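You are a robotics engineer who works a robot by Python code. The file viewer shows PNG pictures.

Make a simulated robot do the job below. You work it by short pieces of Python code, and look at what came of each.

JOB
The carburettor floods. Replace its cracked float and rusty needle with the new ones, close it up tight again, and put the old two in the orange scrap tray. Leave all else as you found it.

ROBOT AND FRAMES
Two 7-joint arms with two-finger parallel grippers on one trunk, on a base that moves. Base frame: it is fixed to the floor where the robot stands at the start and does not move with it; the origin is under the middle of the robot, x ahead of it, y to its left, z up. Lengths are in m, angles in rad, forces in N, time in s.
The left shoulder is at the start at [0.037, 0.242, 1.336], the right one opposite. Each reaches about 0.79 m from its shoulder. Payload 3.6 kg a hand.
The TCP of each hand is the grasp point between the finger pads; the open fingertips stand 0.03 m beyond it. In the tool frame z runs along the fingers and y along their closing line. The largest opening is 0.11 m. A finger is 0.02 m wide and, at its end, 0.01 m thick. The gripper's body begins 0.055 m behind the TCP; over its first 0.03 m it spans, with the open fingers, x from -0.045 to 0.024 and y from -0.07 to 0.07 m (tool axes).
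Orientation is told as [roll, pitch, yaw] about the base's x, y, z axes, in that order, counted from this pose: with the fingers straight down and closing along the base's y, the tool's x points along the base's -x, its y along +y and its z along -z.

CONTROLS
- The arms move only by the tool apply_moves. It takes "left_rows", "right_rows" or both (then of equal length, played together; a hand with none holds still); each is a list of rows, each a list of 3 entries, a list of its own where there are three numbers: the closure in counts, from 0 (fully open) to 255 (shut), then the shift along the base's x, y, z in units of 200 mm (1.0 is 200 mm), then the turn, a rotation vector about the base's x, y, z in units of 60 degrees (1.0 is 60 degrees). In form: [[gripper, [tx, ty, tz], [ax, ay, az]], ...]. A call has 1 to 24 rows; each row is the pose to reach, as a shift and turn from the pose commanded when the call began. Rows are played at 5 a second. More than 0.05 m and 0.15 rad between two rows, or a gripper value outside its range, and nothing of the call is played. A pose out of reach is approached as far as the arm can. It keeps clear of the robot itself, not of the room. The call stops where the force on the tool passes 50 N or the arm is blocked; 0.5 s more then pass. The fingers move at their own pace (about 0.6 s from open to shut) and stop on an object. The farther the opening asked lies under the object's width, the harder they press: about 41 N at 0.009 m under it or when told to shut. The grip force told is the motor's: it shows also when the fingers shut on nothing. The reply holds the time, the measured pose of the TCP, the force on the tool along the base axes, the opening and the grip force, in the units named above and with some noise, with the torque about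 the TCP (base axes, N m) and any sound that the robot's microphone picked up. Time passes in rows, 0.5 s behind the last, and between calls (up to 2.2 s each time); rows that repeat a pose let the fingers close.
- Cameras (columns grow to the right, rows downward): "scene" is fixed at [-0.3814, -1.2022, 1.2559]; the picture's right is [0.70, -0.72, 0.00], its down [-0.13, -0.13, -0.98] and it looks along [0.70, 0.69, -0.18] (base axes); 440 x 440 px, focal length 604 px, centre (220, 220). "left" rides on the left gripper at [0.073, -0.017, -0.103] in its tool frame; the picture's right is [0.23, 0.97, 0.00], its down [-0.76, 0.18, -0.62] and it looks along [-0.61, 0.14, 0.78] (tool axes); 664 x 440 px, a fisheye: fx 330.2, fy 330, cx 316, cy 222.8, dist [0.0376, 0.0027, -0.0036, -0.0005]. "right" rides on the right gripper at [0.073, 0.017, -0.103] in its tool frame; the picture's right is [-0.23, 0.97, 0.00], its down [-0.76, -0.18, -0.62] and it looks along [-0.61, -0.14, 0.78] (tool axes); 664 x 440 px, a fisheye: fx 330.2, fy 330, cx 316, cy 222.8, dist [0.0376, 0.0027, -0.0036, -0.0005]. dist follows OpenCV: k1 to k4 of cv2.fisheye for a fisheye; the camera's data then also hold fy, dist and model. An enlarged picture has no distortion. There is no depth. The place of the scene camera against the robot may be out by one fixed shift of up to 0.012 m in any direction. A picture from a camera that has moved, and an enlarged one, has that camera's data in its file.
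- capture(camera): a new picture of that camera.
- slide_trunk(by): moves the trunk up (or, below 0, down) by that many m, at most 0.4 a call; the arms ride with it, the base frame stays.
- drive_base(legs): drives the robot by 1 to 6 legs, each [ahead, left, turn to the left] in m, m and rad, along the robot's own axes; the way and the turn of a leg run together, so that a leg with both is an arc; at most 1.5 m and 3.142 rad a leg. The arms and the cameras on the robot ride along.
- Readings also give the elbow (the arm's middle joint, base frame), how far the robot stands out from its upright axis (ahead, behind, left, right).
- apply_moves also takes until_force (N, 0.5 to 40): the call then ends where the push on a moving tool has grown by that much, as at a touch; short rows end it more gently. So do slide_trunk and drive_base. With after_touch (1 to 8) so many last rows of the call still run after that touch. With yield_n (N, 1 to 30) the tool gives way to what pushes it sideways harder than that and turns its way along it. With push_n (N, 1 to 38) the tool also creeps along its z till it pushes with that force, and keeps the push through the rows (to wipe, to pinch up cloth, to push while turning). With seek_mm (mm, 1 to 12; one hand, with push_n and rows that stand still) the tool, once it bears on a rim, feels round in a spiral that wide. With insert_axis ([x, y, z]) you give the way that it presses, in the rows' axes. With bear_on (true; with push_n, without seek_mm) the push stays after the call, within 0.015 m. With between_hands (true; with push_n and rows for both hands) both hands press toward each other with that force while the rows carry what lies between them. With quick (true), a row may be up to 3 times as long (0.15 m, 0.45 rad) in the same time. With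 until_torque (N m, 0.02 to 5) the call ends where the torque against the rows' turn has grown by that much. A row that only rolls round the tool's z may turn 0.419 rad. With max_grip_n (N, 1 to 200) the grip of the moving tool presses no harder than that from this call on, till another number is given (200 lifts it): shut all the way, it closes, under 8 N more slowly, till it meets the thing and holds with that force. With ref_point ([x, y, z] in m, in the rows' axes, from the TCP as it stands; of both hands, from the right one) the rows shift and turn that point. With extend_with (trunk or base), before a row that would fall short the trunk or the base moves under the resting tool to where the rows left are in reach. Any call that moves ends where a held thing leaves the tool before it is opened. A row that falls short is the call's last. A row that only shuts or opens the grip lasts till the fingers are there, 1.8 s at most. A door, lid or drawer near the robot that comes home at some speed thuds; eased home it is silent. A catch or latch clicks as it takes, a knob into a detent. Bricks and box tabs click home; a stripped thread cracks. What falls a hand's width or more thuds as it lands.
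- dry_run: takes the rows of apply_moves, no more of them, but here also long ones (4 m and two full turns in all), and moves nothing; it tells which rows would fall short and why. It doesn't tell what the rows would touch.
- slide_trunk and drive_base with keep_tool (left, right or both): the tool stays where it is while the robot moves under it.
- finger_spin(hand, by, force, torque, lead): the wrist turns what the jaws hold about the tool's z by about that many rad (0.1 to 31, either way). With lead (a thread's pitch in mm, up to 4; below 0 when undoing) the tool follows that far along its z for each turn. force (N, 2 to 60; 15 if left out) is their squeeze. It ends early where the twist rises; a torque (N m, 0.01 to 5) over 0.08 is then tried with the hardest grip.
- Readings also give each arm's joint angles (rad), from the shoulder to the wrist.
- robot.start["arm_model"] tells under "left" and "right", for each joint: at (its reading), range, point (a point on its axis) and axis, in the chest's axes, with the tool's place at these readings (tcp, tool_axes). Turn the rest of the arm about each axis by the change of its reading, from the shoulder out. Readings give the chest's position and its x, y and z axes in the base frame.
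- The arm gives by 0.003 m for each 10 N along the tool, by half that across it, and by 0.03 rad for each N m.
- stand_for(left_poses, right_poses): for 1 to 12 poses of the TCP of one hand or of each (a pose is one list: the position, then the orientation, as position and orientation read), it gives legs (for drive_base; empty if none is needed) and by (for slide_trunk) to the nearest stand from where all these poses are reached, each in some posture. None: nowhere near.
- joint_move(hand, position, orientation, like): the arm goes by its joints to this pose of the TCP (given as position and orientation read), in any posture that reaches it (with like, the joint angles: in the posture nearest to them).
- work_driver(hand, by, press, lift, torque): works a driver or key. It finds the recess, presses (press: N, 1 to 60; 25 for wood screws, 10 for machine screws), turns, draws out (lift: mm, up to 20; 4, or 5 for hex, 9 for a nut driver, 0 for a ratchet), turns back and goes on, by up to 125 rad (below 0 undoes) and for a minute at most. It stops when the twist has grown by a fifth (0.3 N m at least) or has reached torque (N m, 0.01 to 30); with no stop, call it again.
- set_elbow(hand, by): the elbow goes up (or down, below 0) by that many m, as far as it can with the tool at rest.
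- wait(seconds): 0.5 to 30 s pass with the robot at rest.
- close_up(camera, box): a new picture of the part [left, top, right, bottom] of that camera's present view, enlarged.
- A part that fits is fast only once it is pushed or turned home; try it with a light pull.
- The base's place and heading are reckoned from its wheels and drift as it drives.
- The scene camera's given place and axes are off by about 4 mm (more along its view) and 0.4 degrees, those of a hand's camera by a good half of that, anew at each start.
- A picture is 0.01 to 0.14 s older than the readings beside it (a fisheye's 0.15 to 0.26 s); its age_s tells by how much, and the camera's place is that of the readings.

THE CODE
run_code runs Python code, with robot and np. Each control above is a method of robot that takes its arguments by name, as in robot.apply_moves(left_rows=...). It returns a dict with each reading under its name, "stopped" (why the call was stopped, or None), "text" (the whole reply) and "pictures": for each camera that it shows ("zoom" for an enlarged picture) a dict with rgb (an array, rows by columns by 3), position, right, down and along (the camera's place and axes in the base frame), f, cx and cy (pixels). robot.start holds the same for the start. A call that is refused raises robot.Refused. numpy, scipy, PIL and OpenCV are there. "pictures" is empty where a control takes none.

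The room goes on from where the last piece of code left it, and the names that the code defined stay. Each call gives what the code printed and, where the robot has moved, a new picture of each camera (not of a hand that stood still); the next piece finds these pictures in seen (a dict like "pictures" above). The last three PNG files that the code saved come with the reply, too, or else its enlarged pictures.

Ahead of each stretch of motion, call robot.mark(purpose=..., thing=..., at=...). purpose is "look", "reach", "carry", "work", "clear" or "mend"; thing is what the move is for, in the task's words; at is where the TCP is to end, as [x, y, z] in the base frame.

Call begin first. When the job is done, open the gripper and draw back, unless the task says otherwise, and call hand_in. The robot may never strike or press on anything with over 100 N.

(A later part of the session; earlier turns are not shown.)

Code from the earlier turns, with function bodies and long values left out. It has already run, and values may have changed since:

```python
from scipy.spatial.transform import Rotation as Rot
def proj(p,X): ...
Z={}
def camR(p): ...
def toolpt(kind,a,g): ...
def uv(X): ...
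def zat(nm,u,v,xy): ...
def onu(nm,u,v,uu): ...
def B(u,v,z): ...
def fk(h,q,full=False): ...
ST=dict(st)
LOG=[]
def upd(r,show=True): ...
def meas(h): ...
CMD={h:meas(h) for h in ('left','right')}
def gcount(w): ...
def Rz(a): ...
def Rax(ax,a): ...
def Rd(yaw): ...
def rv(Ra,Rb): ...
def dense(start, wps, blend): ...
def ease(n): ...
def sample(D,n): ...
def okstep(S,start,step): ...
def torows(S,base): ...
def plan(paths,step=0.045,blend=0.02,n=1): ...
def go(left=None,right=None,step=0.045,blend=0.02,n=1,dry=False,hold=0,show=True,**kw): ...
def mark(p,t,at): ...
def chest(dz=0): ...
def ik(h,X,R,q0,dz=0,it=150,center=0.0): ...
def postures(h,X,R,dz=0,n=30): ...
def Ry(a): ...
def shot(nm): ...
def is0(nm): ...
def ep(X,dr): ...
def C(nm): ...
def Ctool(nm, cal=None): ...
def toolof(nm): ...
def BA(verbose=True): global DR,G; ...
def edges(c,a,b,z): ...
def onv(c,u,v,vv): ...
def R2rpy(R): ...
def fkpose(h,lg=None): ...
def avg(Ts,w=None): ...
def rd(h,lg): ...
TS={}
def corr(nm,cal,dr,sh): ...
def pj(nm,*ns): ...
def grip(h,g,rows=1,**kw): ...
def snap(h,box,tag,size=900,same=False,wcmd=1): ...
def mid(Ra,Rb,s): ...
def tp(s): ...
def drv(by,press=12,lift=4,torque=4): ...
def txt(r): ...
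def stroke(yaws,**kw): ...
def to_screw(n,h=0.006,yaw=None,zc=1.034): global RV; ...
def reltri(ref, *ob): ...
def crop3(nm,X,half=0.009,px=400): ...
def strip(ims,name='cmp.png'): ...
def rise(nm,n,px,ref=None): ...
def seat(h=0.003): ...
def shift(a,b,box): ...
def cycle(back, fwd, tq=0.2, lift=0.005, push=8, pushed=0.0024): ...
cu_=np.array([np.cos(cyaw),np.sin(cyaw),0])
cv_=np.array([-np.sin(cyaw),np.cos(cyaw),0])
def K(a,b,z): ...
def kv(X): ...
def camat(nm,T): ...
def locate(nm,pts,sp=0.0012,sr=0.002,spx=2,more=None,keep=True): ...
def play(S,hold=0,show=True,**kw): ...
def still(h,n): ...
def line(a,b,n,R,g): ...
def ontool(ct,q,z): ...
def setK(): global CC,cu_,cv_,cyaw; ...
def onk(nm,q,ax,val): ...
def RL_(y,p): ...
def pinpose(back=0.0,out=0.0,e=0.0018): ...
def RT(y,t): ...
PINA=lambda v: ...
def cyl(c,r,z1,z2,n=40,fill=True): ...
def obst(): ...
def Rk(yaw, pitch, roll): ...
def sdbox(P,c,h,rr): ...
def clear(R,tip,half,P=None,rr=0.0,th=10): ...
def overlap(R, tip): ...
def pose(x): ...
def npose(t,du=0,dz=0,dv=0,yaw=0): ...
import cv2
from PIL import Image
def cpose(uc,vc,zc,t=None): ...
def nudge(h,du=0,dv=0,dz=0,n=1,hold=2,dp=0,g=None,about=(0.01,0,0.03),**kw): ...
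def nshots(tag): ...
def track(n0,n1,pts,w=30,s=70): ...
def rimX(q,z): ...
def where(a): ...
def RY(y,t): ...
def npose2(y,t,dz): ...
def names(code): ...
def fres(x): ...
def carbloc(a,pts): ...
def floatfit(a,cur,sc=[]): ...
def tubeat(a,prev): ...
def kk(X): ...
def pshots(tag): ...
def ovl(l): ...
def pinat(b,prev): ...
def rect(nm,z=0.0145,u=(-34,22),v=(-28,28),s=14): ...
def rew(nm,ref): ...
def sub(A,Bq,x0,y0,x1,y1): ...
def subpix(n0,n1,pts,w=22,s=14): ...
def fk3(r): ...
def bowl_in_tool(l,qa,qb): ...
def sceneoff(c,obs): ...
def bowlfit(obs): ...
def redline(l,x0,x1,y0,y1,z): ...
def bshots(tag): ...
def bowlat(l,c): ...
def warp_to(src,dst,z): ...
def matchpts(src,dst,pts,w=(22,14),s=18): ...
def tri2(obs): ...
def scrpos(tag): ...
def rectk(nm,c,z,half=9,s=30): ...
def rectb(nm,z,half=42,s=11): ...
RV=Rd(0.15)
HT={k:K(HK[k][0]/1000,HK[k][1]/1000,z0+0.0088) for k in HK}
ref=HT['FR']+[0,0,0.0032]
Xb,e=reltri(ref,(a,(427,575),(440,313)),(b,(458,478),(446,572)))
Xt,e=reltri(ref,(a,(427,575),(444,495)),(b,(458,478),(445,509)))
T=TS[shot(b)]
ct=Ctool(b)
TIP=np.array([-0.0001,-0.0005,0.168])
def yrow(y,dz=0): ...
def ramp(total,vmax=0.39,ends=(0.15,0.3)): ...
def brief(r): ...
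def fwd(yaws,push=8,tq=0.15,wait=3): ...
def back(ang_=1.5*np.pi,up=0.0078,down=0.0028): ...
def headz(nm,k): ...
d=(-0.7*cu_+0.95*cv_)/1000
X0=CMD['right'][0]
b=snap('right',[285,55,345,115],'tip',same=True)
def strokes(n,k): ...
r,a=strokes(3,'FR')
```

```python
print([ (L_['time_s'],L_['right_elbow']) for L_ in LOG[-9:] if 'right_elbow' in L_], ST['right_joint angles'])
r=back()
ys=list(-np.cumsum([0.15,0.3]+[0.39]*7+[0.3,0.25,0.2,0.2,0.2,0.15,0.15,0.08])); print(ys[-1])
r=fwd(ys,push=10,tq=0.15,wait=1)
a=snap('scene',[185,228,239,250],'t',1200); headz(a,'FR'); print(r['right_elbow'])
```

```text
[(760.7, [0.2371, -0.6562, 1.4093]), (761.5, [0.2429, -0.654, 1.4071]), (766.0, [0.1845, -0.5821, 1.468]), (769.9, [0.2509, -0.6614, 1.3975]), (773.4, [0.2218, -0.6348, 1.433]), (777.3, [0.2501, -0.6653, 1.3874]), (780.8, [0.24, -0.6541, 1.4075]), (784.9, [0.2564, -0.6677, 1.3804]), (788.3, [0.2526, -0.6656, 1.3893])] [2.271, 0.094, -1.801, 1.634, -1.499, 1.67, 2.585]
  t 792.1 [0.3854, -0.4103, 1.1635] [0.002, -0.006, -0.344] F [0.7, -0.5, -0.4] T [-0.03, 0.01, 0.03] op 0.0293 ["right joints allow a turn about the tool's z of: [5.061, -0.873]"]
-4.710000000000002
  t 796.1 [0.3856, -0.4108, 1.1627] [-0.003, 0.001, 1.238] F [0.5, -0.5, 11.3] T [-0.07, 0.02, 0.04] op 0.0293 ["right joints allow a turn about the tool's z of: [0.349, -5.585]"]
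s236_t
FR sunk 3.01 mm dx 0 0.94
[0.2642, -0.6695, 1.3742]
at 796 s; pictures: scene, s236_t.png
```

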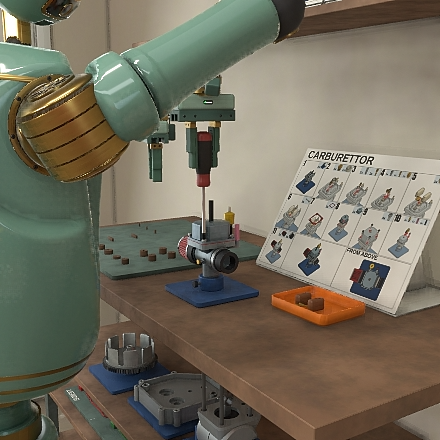

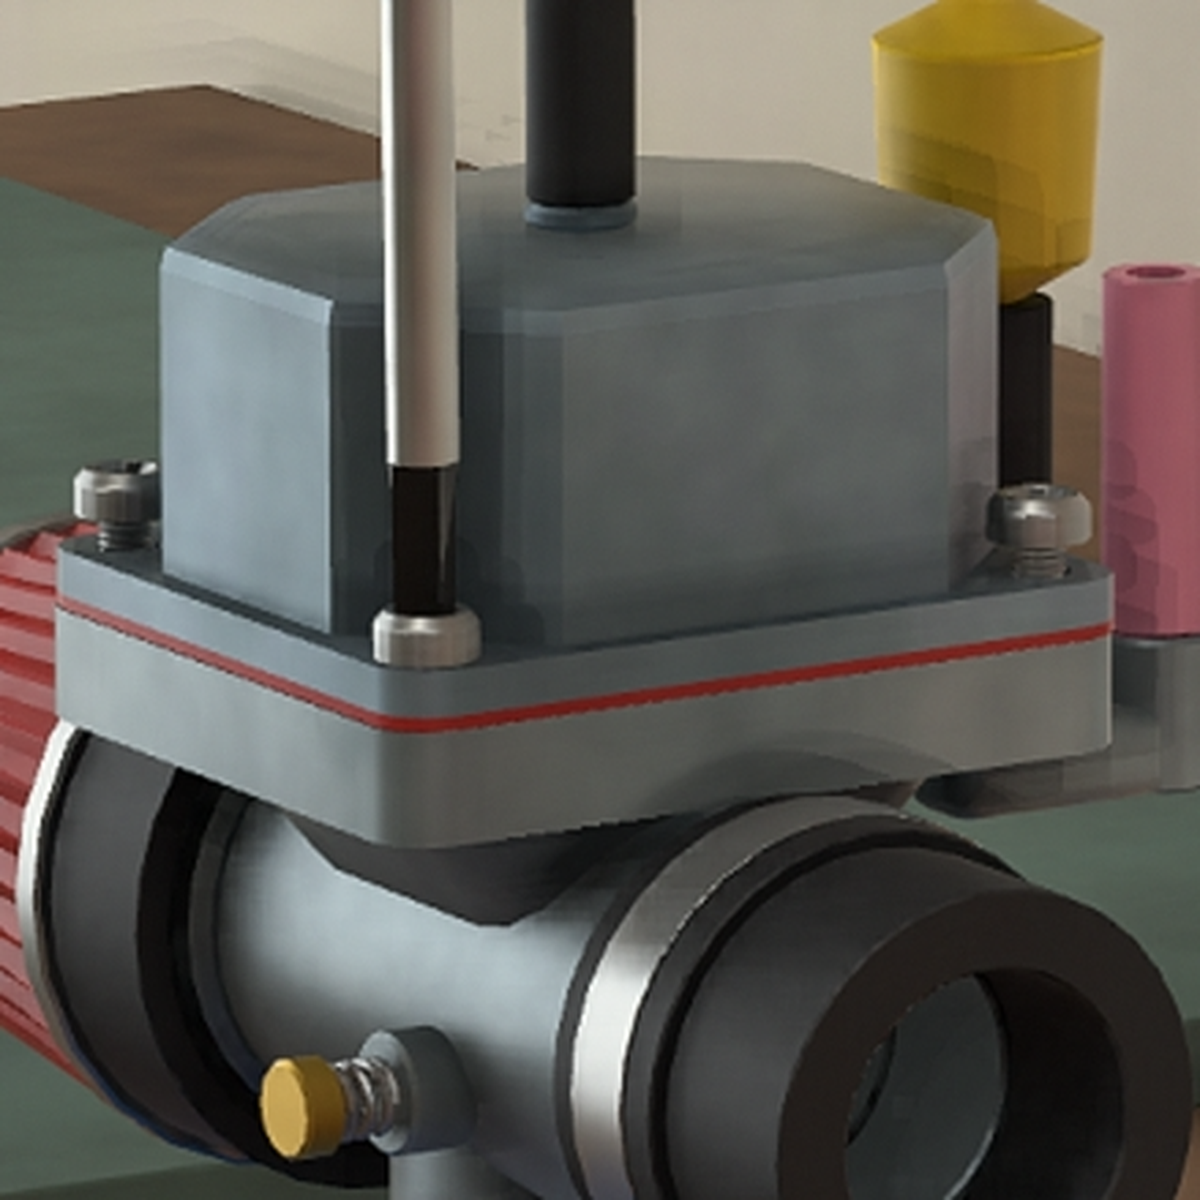

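```python
r=back(np.pi)
ys=list(-np.cumsum([0.12,0.2,0.2,0.15]+[0.12]*19)); print(ys[-1])
r=fwd(ys,push=12,tq=0.2,wait=1)
a=snap('scene',[185,228,239,250],'t',1200); headz(a,'FR')
b=snap('right',[215,60,415,290],'grip',same=True)
```

```text
t 799.1 [0.3867, -0.41, 1.1621] [0.002, -0.005, -1.911] F [0.6, -0.7, 0.4] T [-0.07, -0.09, 0.0] op 0.0293 ["right joints allow a turn about the tool's z of: [3.491, -2.443]"]
-2.9500000000000015
  t 803.7 [0.3866, -0.4098, 1.1619] [0.002, 0.001, 2.101] F [-0.3, 0.3, 1.3] T [-0.06, 0.06, 0.0] op 0.0293 ["right joints allow a turn about the tool's z of: [1.222, -4.712]", 'stopped in row 19 (right hand): the torque grew by the amount asked; the commanded pose is now the measured one']
s237_t
FR sunk 3.27 mm dx 0 0.95
r237_grip est-cmd [-0.1 -0.3 -0.3 -0.9  0.4  0.4]
at 804 s; pictures: scene, right, s237_t.png, r237_grip.png
```

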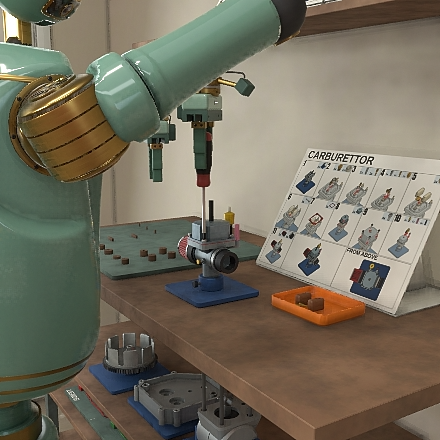

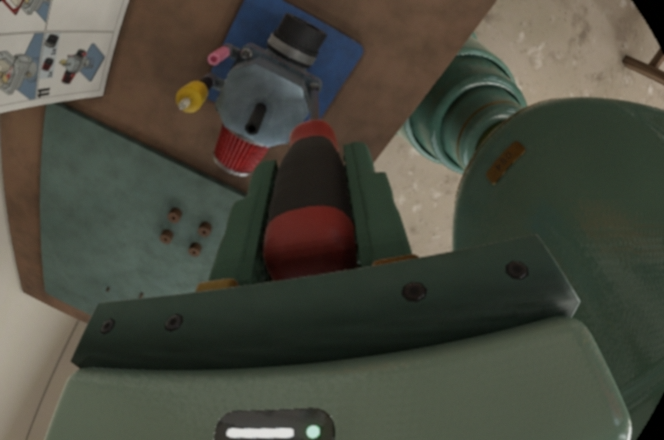

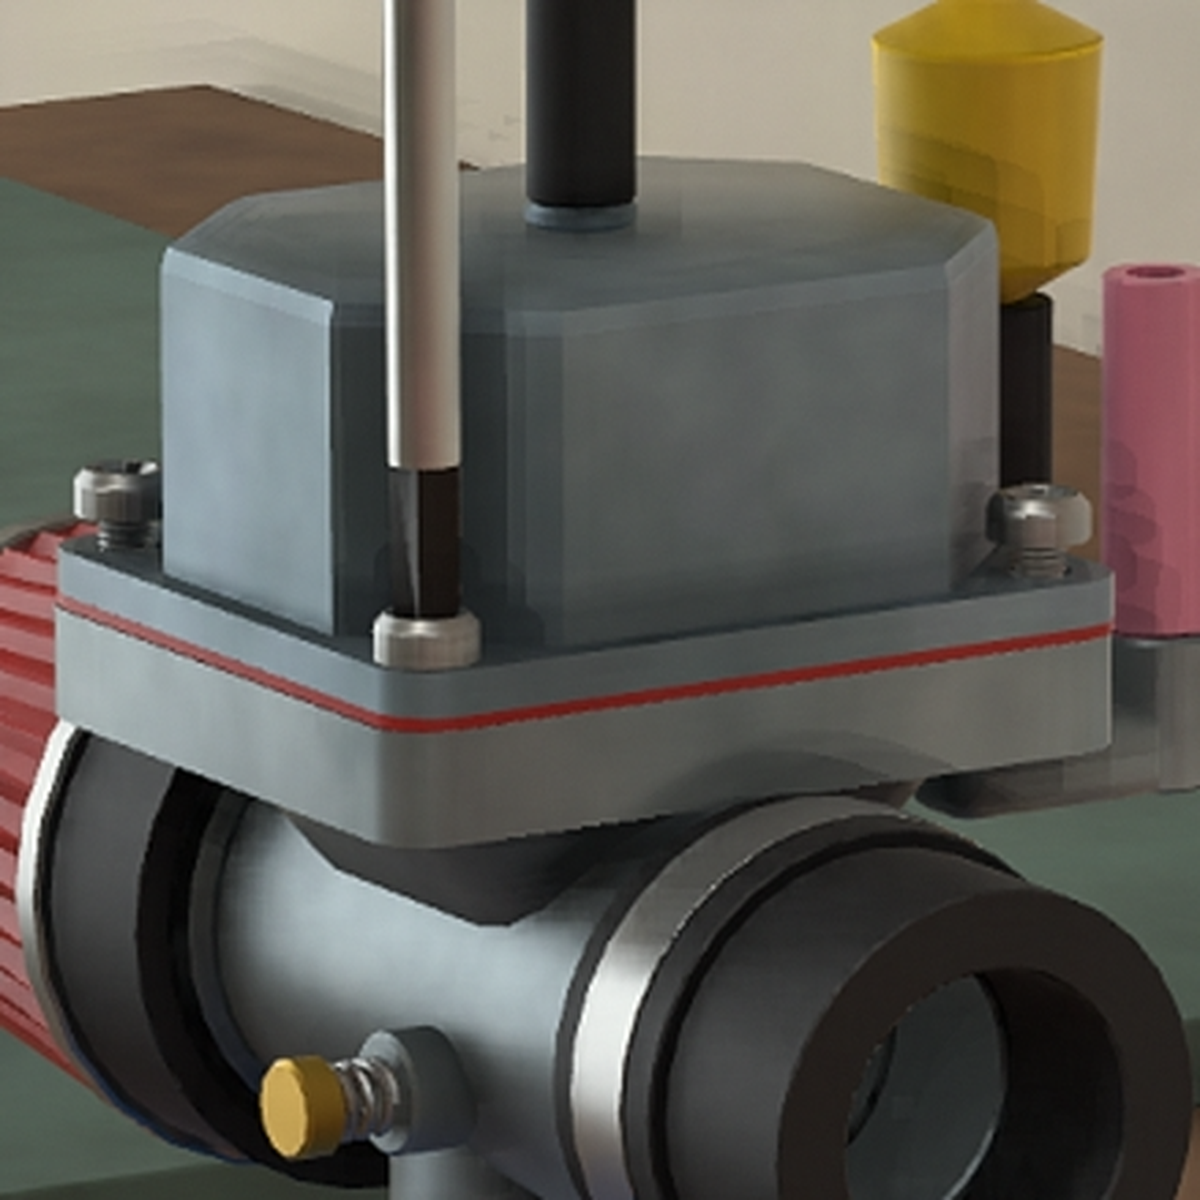

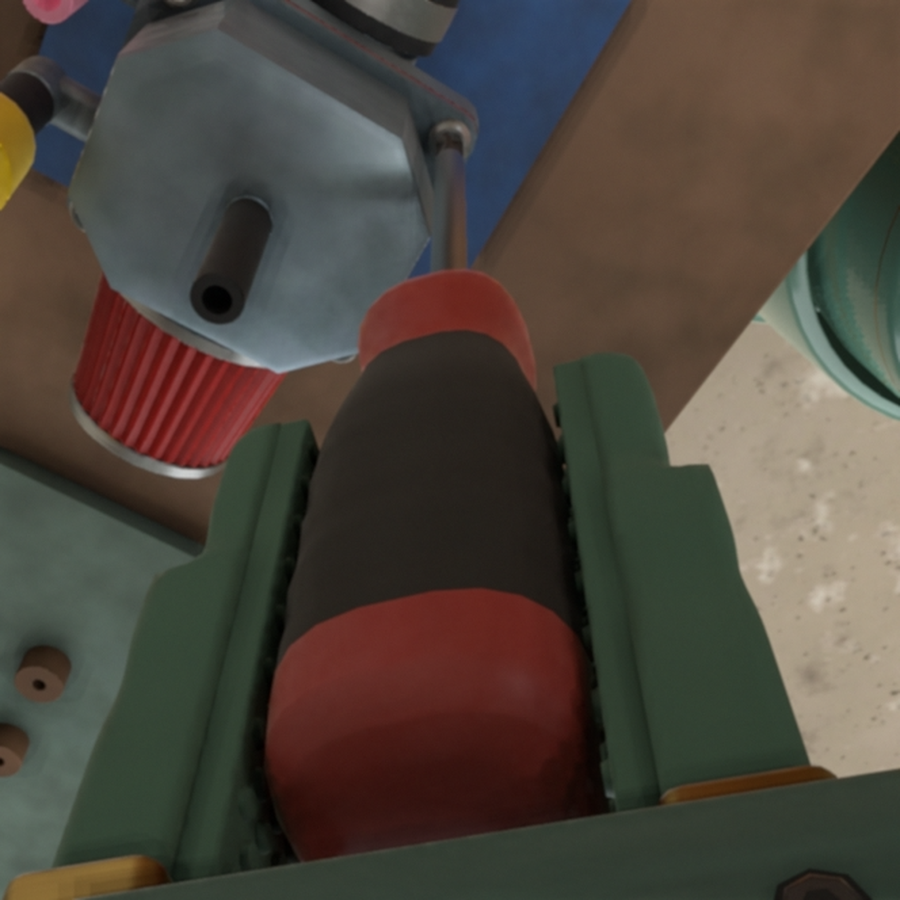

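```python
r=fwd([-0.04,-0.08,-0.11,-0.11],push=15,tq=0.55,wait=2)
for i in range(3):
    if r['stopped'] or r['right_wrist_torque'][2]>0.4 or r['right_opening']>0.0298: break
    r=fwd([-0.04,-0.08,-0.08],push=15,tq=max(0.1,0.55-r['right_wrist_torque'][2]),wait=0)
a=snap('scene',[185,228,239,250],'t',1200); headz(a,'FR')
b2=snap('right',[215,60,415,290],'grip',same=True)
```

```text
t 805.4 [0.3862, -0.4095, 1.1619] [-0.002, 0.004, 2.006] F [0.1, -0.5, 12.0] T [-0.1, 0.04, 0.15] op 0.0293 ["right joints allow a turn about the tool's z of: [1.222, -4.712]"]
  t 806.4 [0.3849, -0.4084, 1.1622] [-0.002, 0.007, 1.923] F [-0.5, -1.1, 15.8] T [-0.1, 0.13, 0.22] op 0.0293 ["right joints allow a turn about the tool's z of: [1.047, -4.887]"]
  t 807.5 [0.3866, -0.409, 1.1628] [0.001, 0.006, 1.848] F [-0.1, -0.1, 13.5] T [-0.05, 0.13, 0.26] op 0.0293 ["right joints allow a turn about the tool's z of: [1.047, -4.887]"]
  t 808.6 [0.3864, -0.4089, 1.1628] [0.0, 0.005, 1.763] F [-0.5, -0.6, 15.0] T [-0.06, 0.15, 0.23] op 0.0293 ["right joints allow a turn about the tool's z of: [0.873, -5.061]"]
s238_t
FR sunk 3.27 mm dx 0 0.94
r238_grip est-cmd [ 0.  -0.5  0.1  0.2  0.1  0.3]
at 809 s; pictures: scene, right, s238_t.png, r238_grip.png
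```

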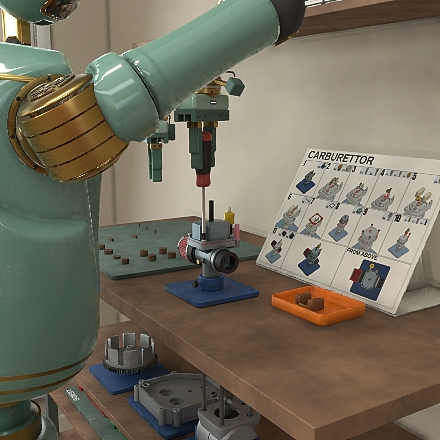

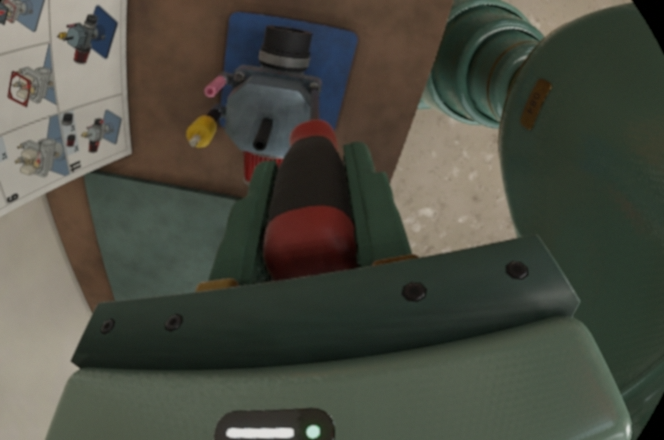

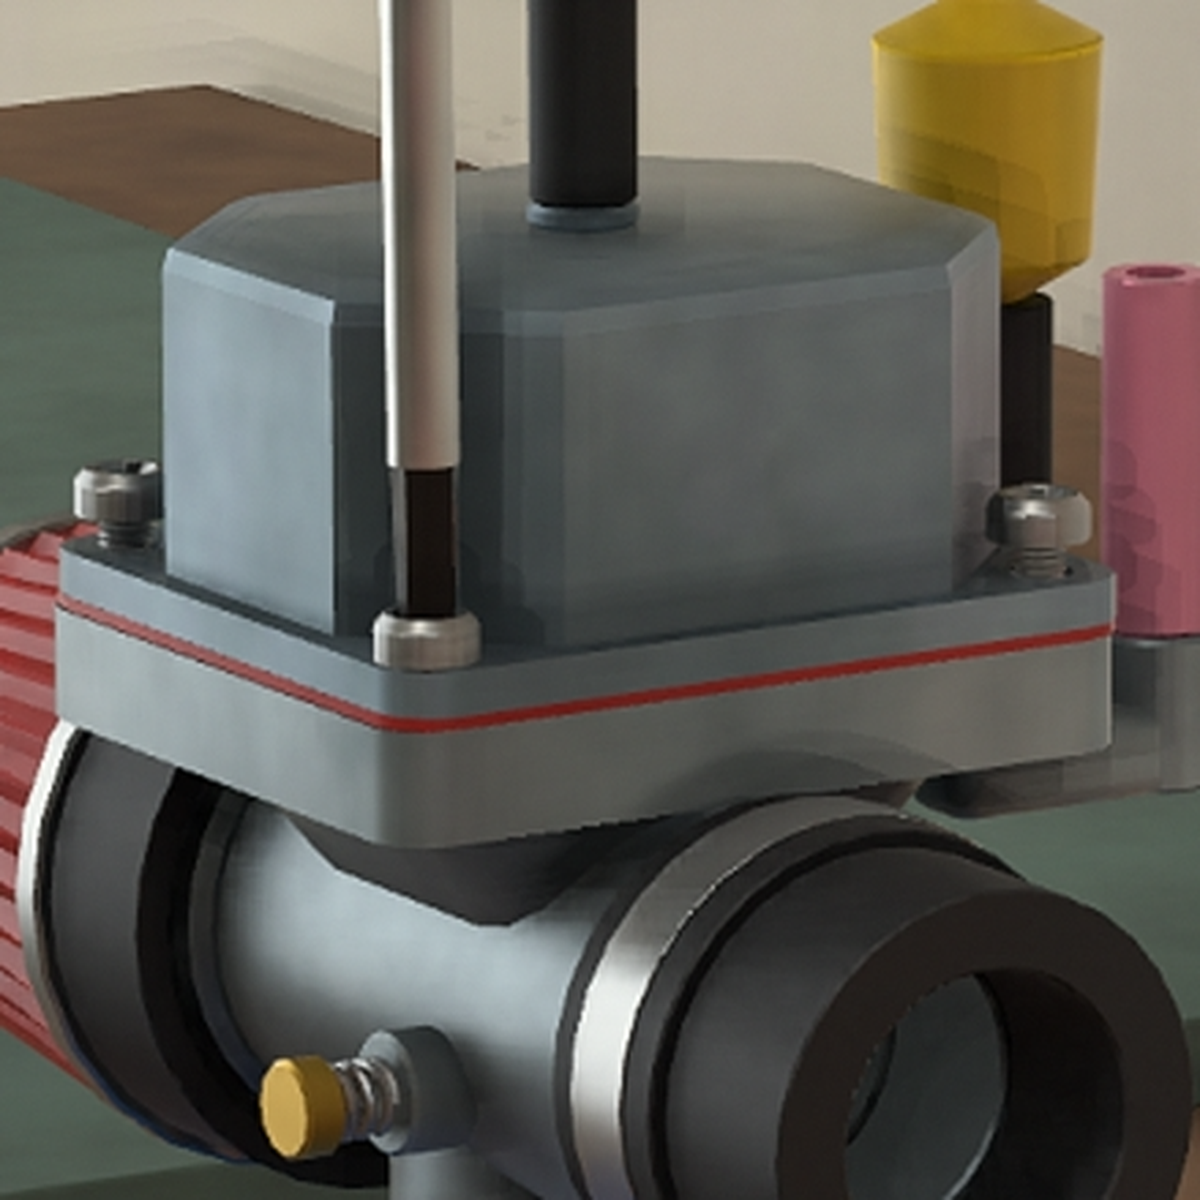

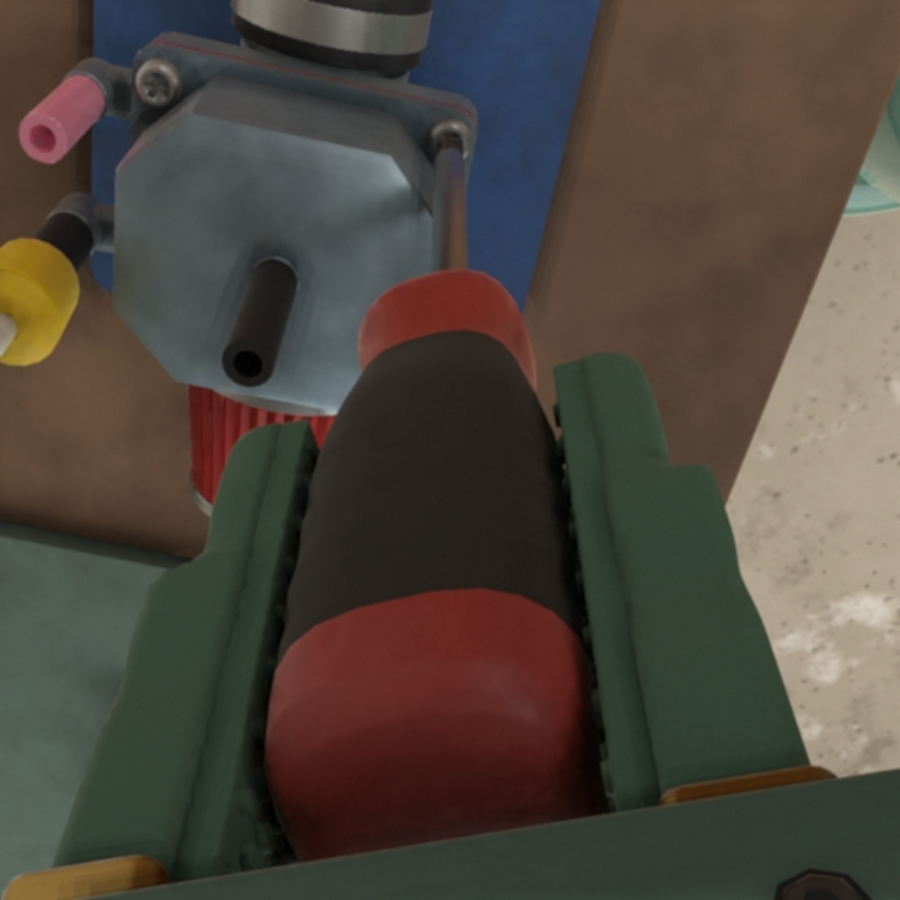

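```python
r=fwd([-0.06*i for i in range(1,13)]+[-0.72],push=15,tq=0.2,wait=0)
a=snap('scene',[185,228,239,250],'t',1200); headz(a,'FR')
b2=snap('right',[215,60,415,290],'grip',same=True)
```

```text
t 809.8 [0.3866, -0.4086, 1.1628] [0.0, 0.007, 1.645] F [-0.4, 0.0, -1.3] T [0.07, 0.04, 0.02] op 0.0293 ["right joints allow a turn about the tool's z of: [0.873, -5.061]", 'stopped in row 3 (right hand): the torque grew by the amount asked; the commanded pose is now the measured one']
s239_t
FR sunk 3.36 mm dx 0 0.97
r239_grip est-cmd [-0.6 -0.4 -0.6  0.   0.3  0.8]
at 810 s; pictures: scene, right, s239_t.png, r239_grip.png
```

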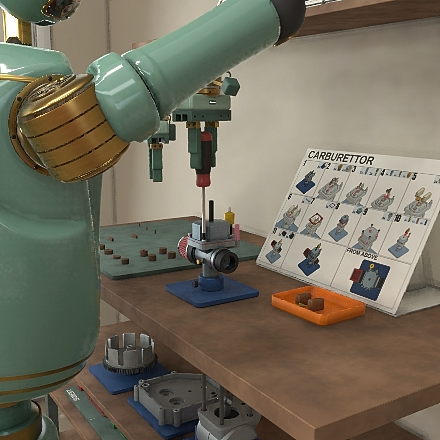

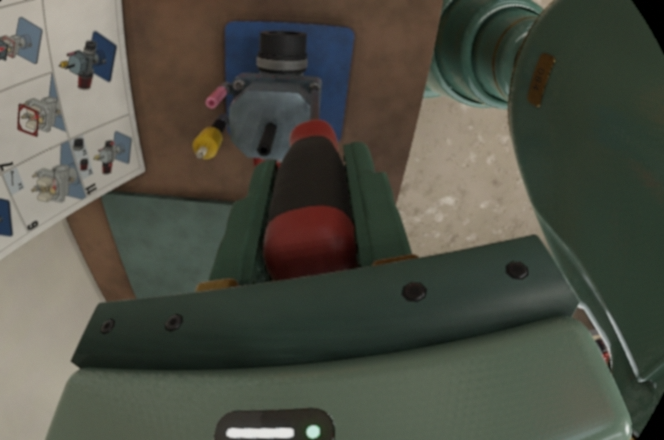

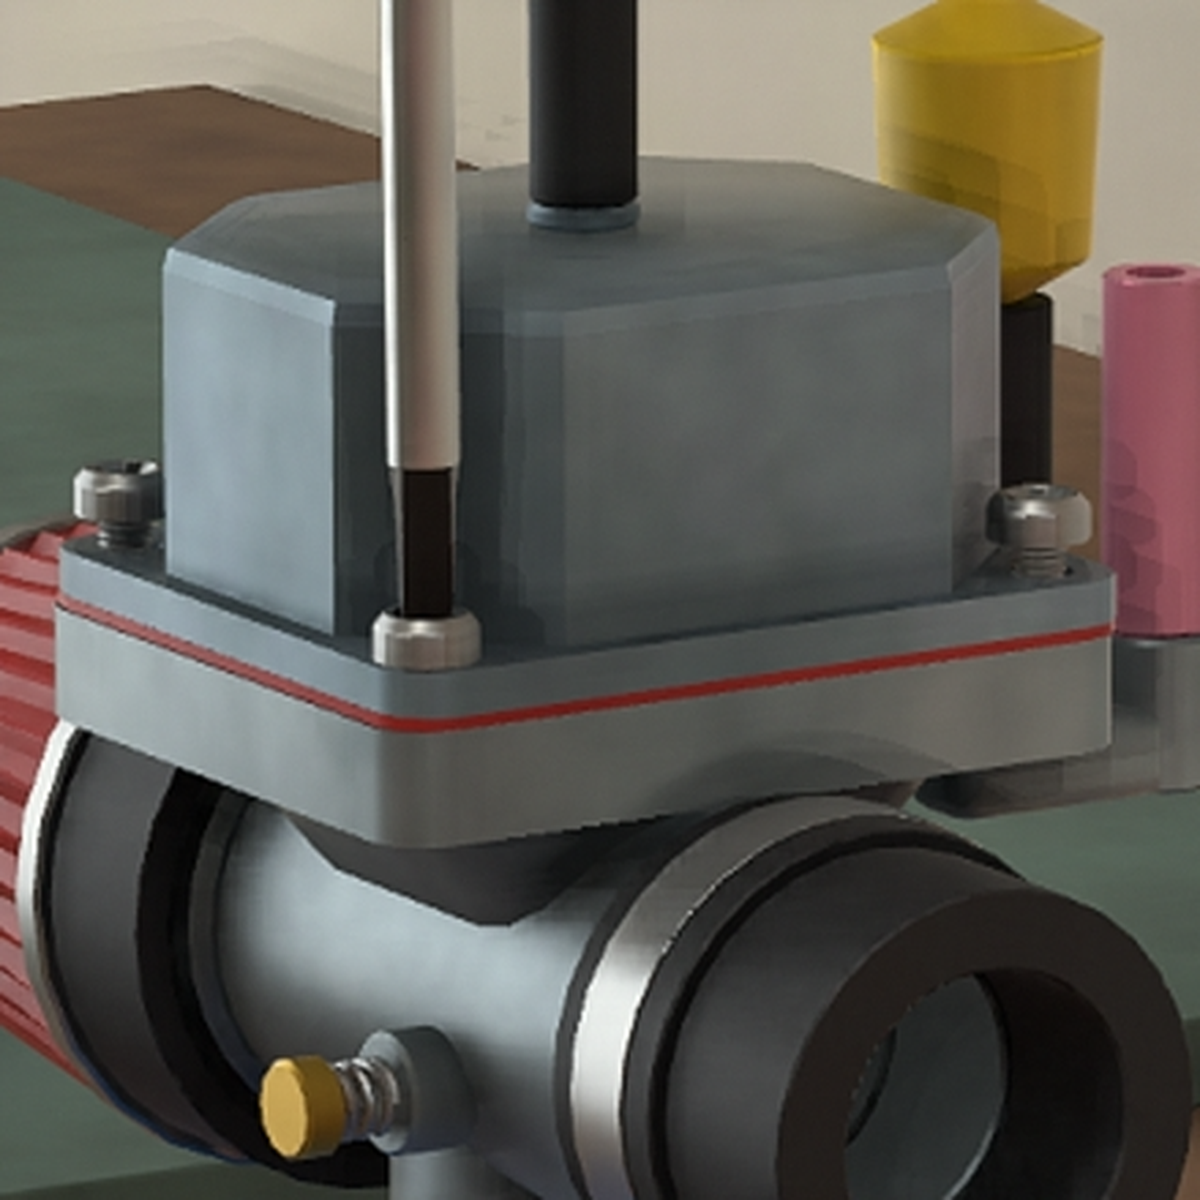

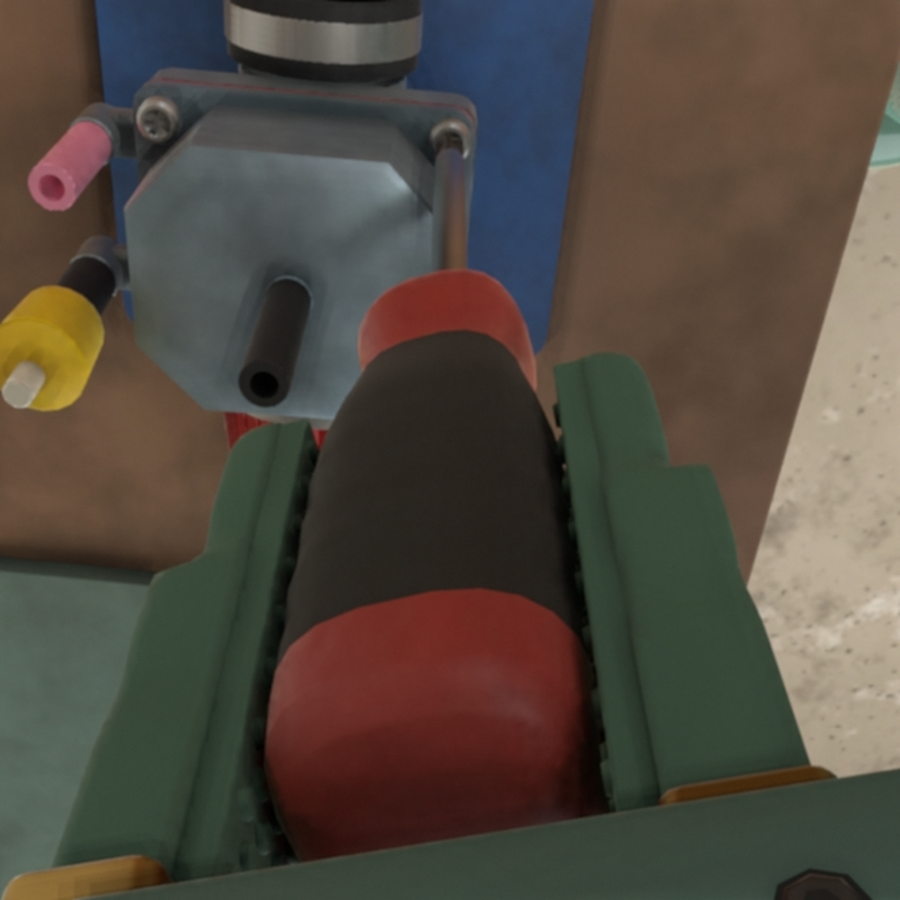

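```python
y0=ST['right_orientation'][2]
r=fwd([-0.035*i for i in range(1,19)]+[-0.63],push=15,tq=0.45,wait=3)
print('turned',y0-r['right_orientation'][2])
a=snap('scene',[185,228,239,250],'t',1200); headz(a,'FR')
b2=snap('right',[215,60,415,290],'grip',same=True)
```

```text
t 813.3 [0.3857, -0.4084, 1.1626] [0.003, 0.008, 1.494] F [0.3, -0.7, 1.2] T [0.02, 0.02, 0.03] op 0.0293 ["right joints allow a turn about the tool's z of: [0.698, -5.236]", 'stopped in row 10 (right hand): the torque grew by the amount asked; the commanded pose is now the measured one']
turned 0.15100000000000002
s240_t
FR sunk 3.27 mm dx 0 0.94
r240_grip est-cmd [ 0.2 -0.5 -0.2 -0.   0.5 -0.3]
at 813 s; pictures: scene, right, s240_t.png, r240_grip.png
```

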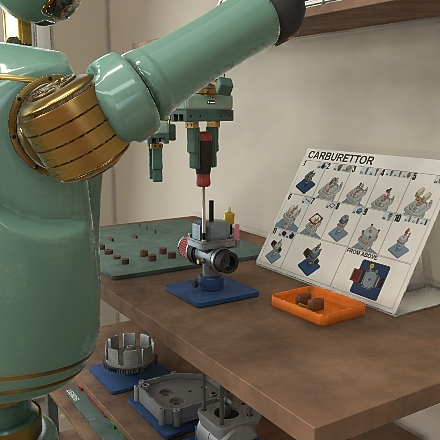

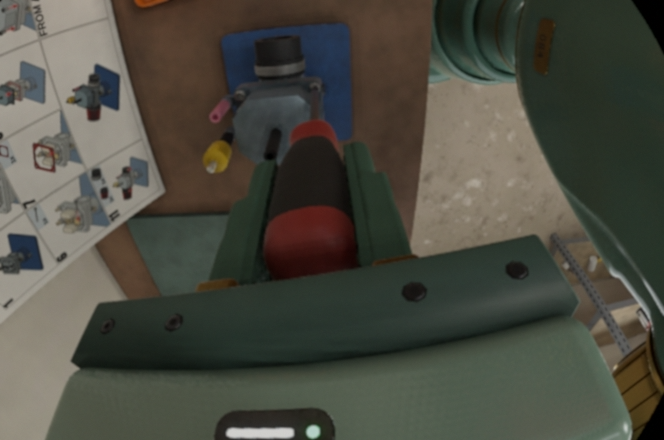

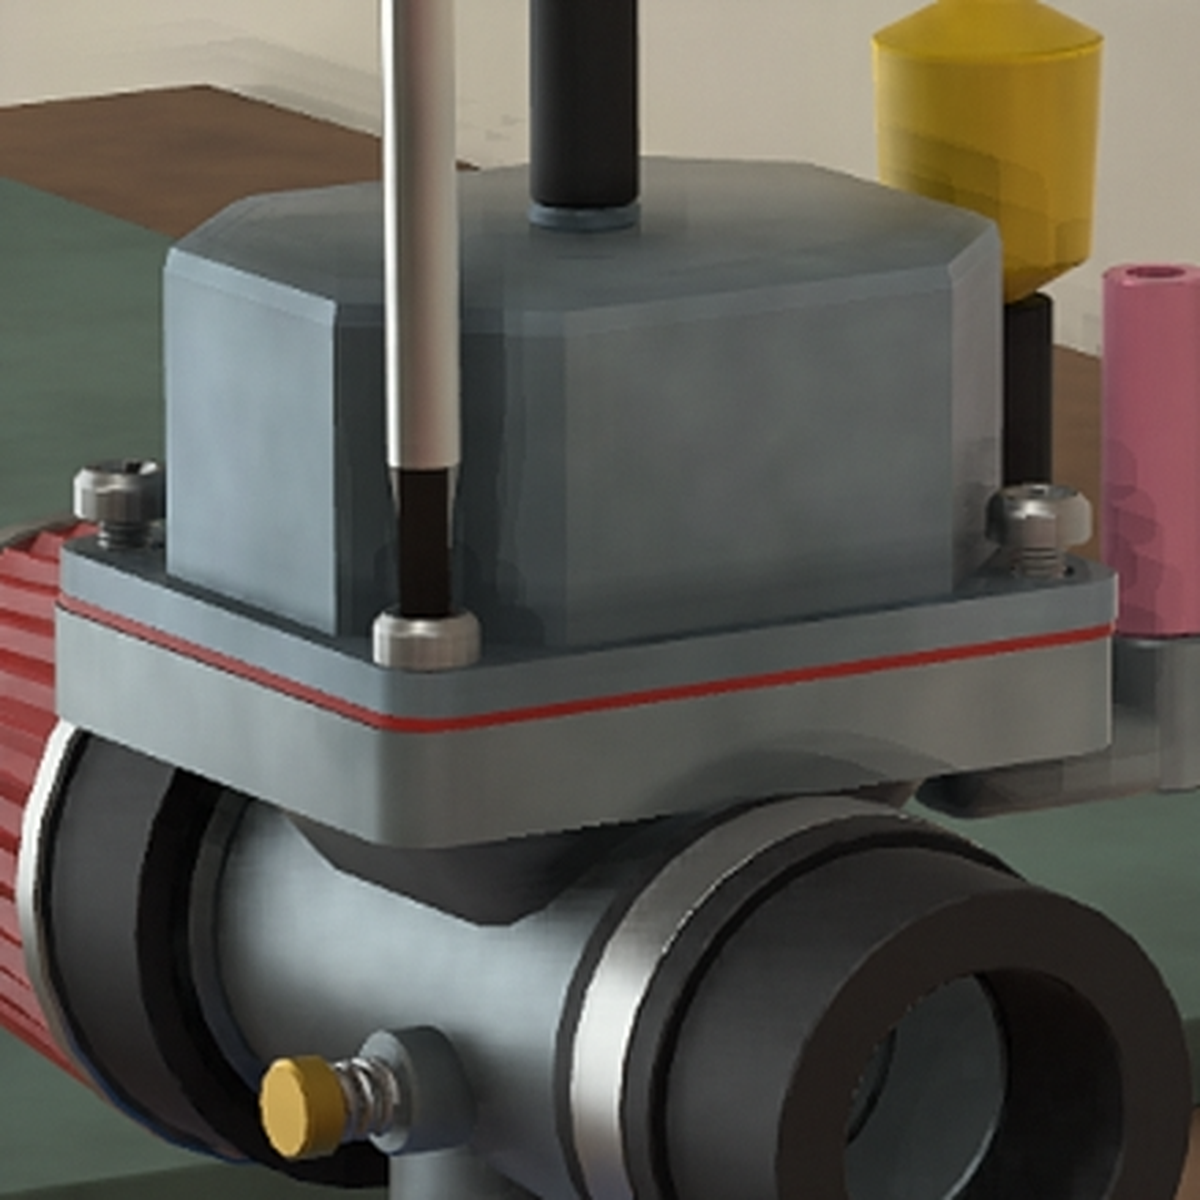

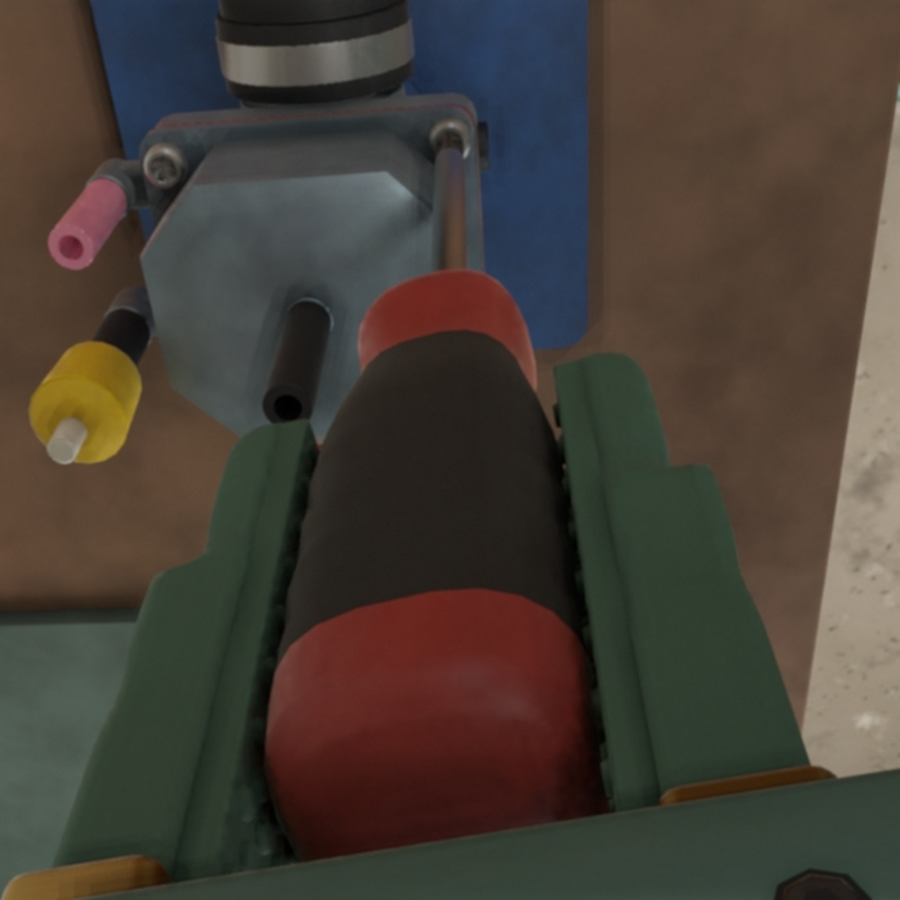

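```python
def yaw_now():
    y=R2rpy(CMD['right'][1])[2]; return y-2*np.pi if y>0.6 else y
def travel(k,via=(),yaw=0.1,h=0.0085,zc=1.033):
    X0,Ra=CMD['right']; t0=X0+Ra@TIP; y0=yaw_now(); tg=HT[k]+[0,0,h]
    P=[t0,np.r_[t0[:2],zc]]+[K(a_/1000,b_/1000,zc+0.003) for a_,b_ in via]+[np.r_[tg[:2],zc],tg]
    # round the corners a little, then sample with an eased speed
    pts=[P[0]]
    for i in range(1,len(P)-1):
        d0=P[i-1]-P[i]; d1=P[i+1]-P[i]; c=0.008
        A_=P[i]+d0/np.linalg.norm(d0)*c; B_=P[i]+d1/np.linalg.norm(d1)*c
        pts+=[(1-s)**2*A_+2*s*(1-s)*P[i]+s*s*B_ for s in np.linspace(0,1,6)]
    pts=np.array(pts+[P[-1]]); L=np.r_[0,np.cumsum(np.linalg.norm(np.diff(pts,axis=0),axis=1))]
    ys=[0.0]+(ramp(yaw-y0) if abs(yaw-y0)>1.0 else list(np.linspace(0,yaw-y0,8)[1:])); ys=ys+[ys[-1]]; n=len(ys)
    st=np.r_[0.0075,np.ones(n-3)*(L[-1]-0.0075-0.009)/(n-3),0.006,0.003]; ss=np.cumsum(st)
    tilt=rv(Ra,Rd(y0)); rows=[]; poses=[]
    for i,(s,y) in enumerate(zip(ss,ys)):
        tp_=np.array([np.interp(s,L,pts[:,j]) for j in range(3)]); R=Rz(y)@Ra
        poses.append((tp_-R@TIP,R)); rows.append([255,[float(x) for x in (poses[-1][0]-X0)/0.2],[0,0,float(y/(np.pi/3))]])
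    return rows+[rows[-1]],poses,[kk(p[0]+p[1]@TIP).round(0).tolist() for p in poses]
rows,poses,tr=travel('BL',via=[(-14,17)]); print(tr,np.round(R2rpy(CMD['right'][1]),3))
mark('carry','screwdriver',poses[-1][0])
try:
    r=robot.apply_moves(right_rows=rows); upd(r,False); brief(r); CMD['right']=poses[-1]
    b=snap('right',[285,55,345,115],'tip'); ref=HT['BL']+[0,0,0.0032]; print(proj(C(b),ref),proj(Ctool(b),TIP),proj(Ctool(b),TIP-[0,0,0.0156]))
    c_=snap('left',[40,160,110,230],'tip',same=True); print(proj(C(c_),ref),proj(C(c_),ref+[0,0,0.0053]),proj(C(c_),ref+[0,0,0.021]))
    a=snap('scene',[185,228,239,250],'tip',1200,same=True); print(proj(C(a),ref+[0,0,0.03]))
except robot.Refused as e: print('refused',e)
```

```text
[[-31.0, -25.0, 14.0], [-31.0, -25.0, 24.0], [-31.0, -25.0, 33.0], [-30.0, -23.0, 43.0], [-27.0, -15.0, 46.0], [-23.0, -7.0, 46.0], [-20.0, 2.0, 47.0], [-16.0, 11.0, 48.0], [-9.0, 18.0, 48.0], [-0.0, 20.0, 47.0], [9.0, 22.0, 46.0], [18.0, 24.0, 46.0], [28.0, 25.0, 44.0], [31.0, 26.0, 36.0], [31.0, 26.0, 26.0], [31.0, 26.0, 20.0], [31.0, 26.0, 17.0]] [0.001 0.009 1.493]
refused row 3 steps farther than a row can; nothing moved
at 813 s; pictures: scene
```

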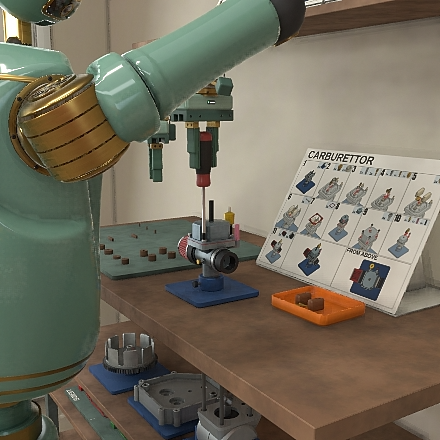

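```python
def travel(k,via=(),yaw=0.1,h=0.0085,zc=1.034):
    X0,Ra=CMD['right']; t0=X0+Ra@TIP; y0=yaw_now(); tg=HT[k]+[0,0,h]
    P=[t0,np.r_[t0[:2],zc]]+[K(a_/1000,b_/1000,zc+0.003) for a_,b_ in via]+[np.r_[tg[:2],zc],tg]
    pts=[P[0]]
    for i in range(1,len(P)-1):
        d0=P[i-1]-P[i]; d1=P[i+1]-P[i]; c=0.008
        A_=P[i]+d0/np.linalg.norm(d0)*c; B_=P[i]+d1/np.linalg.norm(d1)*c
        pts+=[(1-s)**2*A_+2*s*(1-s)*P[i]+s*s*B_ for s in np.linspace(0,1,6)]
    pts=np.array(pts+[P[-1]]); L=np.r_[0,np.cumsum(np.linalg.norm(np.diff(pts,axis=0),axis=1))]
    ys=[0.0]+(ramp(yaw-y0) if abs(yaw-y0)>3.0 else list(np.linspace(0,yaw-y0,12)[1:])); ys=ys+[ys[-1]]; n=len(ys)
    st=np.r_[0.0075,np.ones(n-3)*(L[-1]-0.0075-0.009)/(n-3),0.006,0.003]; ss=np.cumsum(st); poses=[]
    tilt=rv(Rd(y0),Ra)
    for i,(s,y) in enumerate(zip(ss,ys)):
        tp_=np.array([np.interp(s,L,pts[:,j]) for j in range(3)]); R=Rot.from_rotvec(tilt*max(0,1-i/5)).as_matrix()@Rd(y0+y)
        poses.append((tp_-R@TIP,R,255))
    print([kk(p[0]+p[1]@TIP).round(0).astype(int).tolist() for p in poses])
    mark('carry','screwdriver',poses[-1][0])
    return play({'right':poses},hold=1,quick=True)
r=travel('BL',via=[(-16,19)])
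b=snap('right',[285,55,345,115],'tip'); ref=HT['BL']+[0,0,0.0032]; print(proj(C(b),ref),proj(Ctool(b),TIP),proj(Ctool(b),TIP-[0,0,0.0156]))
c_=snap('left',[40,160,110,230],'tip',same=True); print(proj(C(c_),ref),proj(C(c_),ref+[0,0,0.0053]),proj(C(c_),ref+[0,0,0.021]))
a=snap('scene',[185,228,239,250],'tip',1200,same=True); print(proj(C(a),ref+[0,0,0.03]))
```

```text
[[-31, -25, 14], [-31, -25, 24], [-31, -25, 34], [-30, -23, 44], [-27, -15, 47], [-24, -6, 47], [-21, 4, 48], [-18, 13, 49], [-11, 20, 49], [-1, 21, 48], [9, 23, 47], [18, 24, 47], [28, 26, 45], [31, 26, 36], [31, 26, 26], [31, 26, 20], [31, 26, 17]]
rows 18 t 817.2 stopped None []
  right [0.4585, -0.3742, 1.1724] [0.0, 0.0, 0.097] F [0.0, -0.1, 0.5] T [0.01, 0.03, 0.04] op 0.0293 g 41.3 err mm [-0.   0.1 -0.9]
r241_tip est-cmd [-0.   0.  -0.7  0.8 -0.1 -2.7]
[444.6032 494.9299] [445.9506 512.8416] [444.8562 575.0865]
l241_tip est-cmd [-1.6  0.6 -0.1 -4.2 -1.4  4.6]
[548.6956 391.5486] [512.8441 419.5081] [398.9976 508.2935]
s241_tip
[723.0118  66.2166]
at 817 s; pictures: scene, right, r241_tip.png, l241_tip.png, s241_tip.png
```

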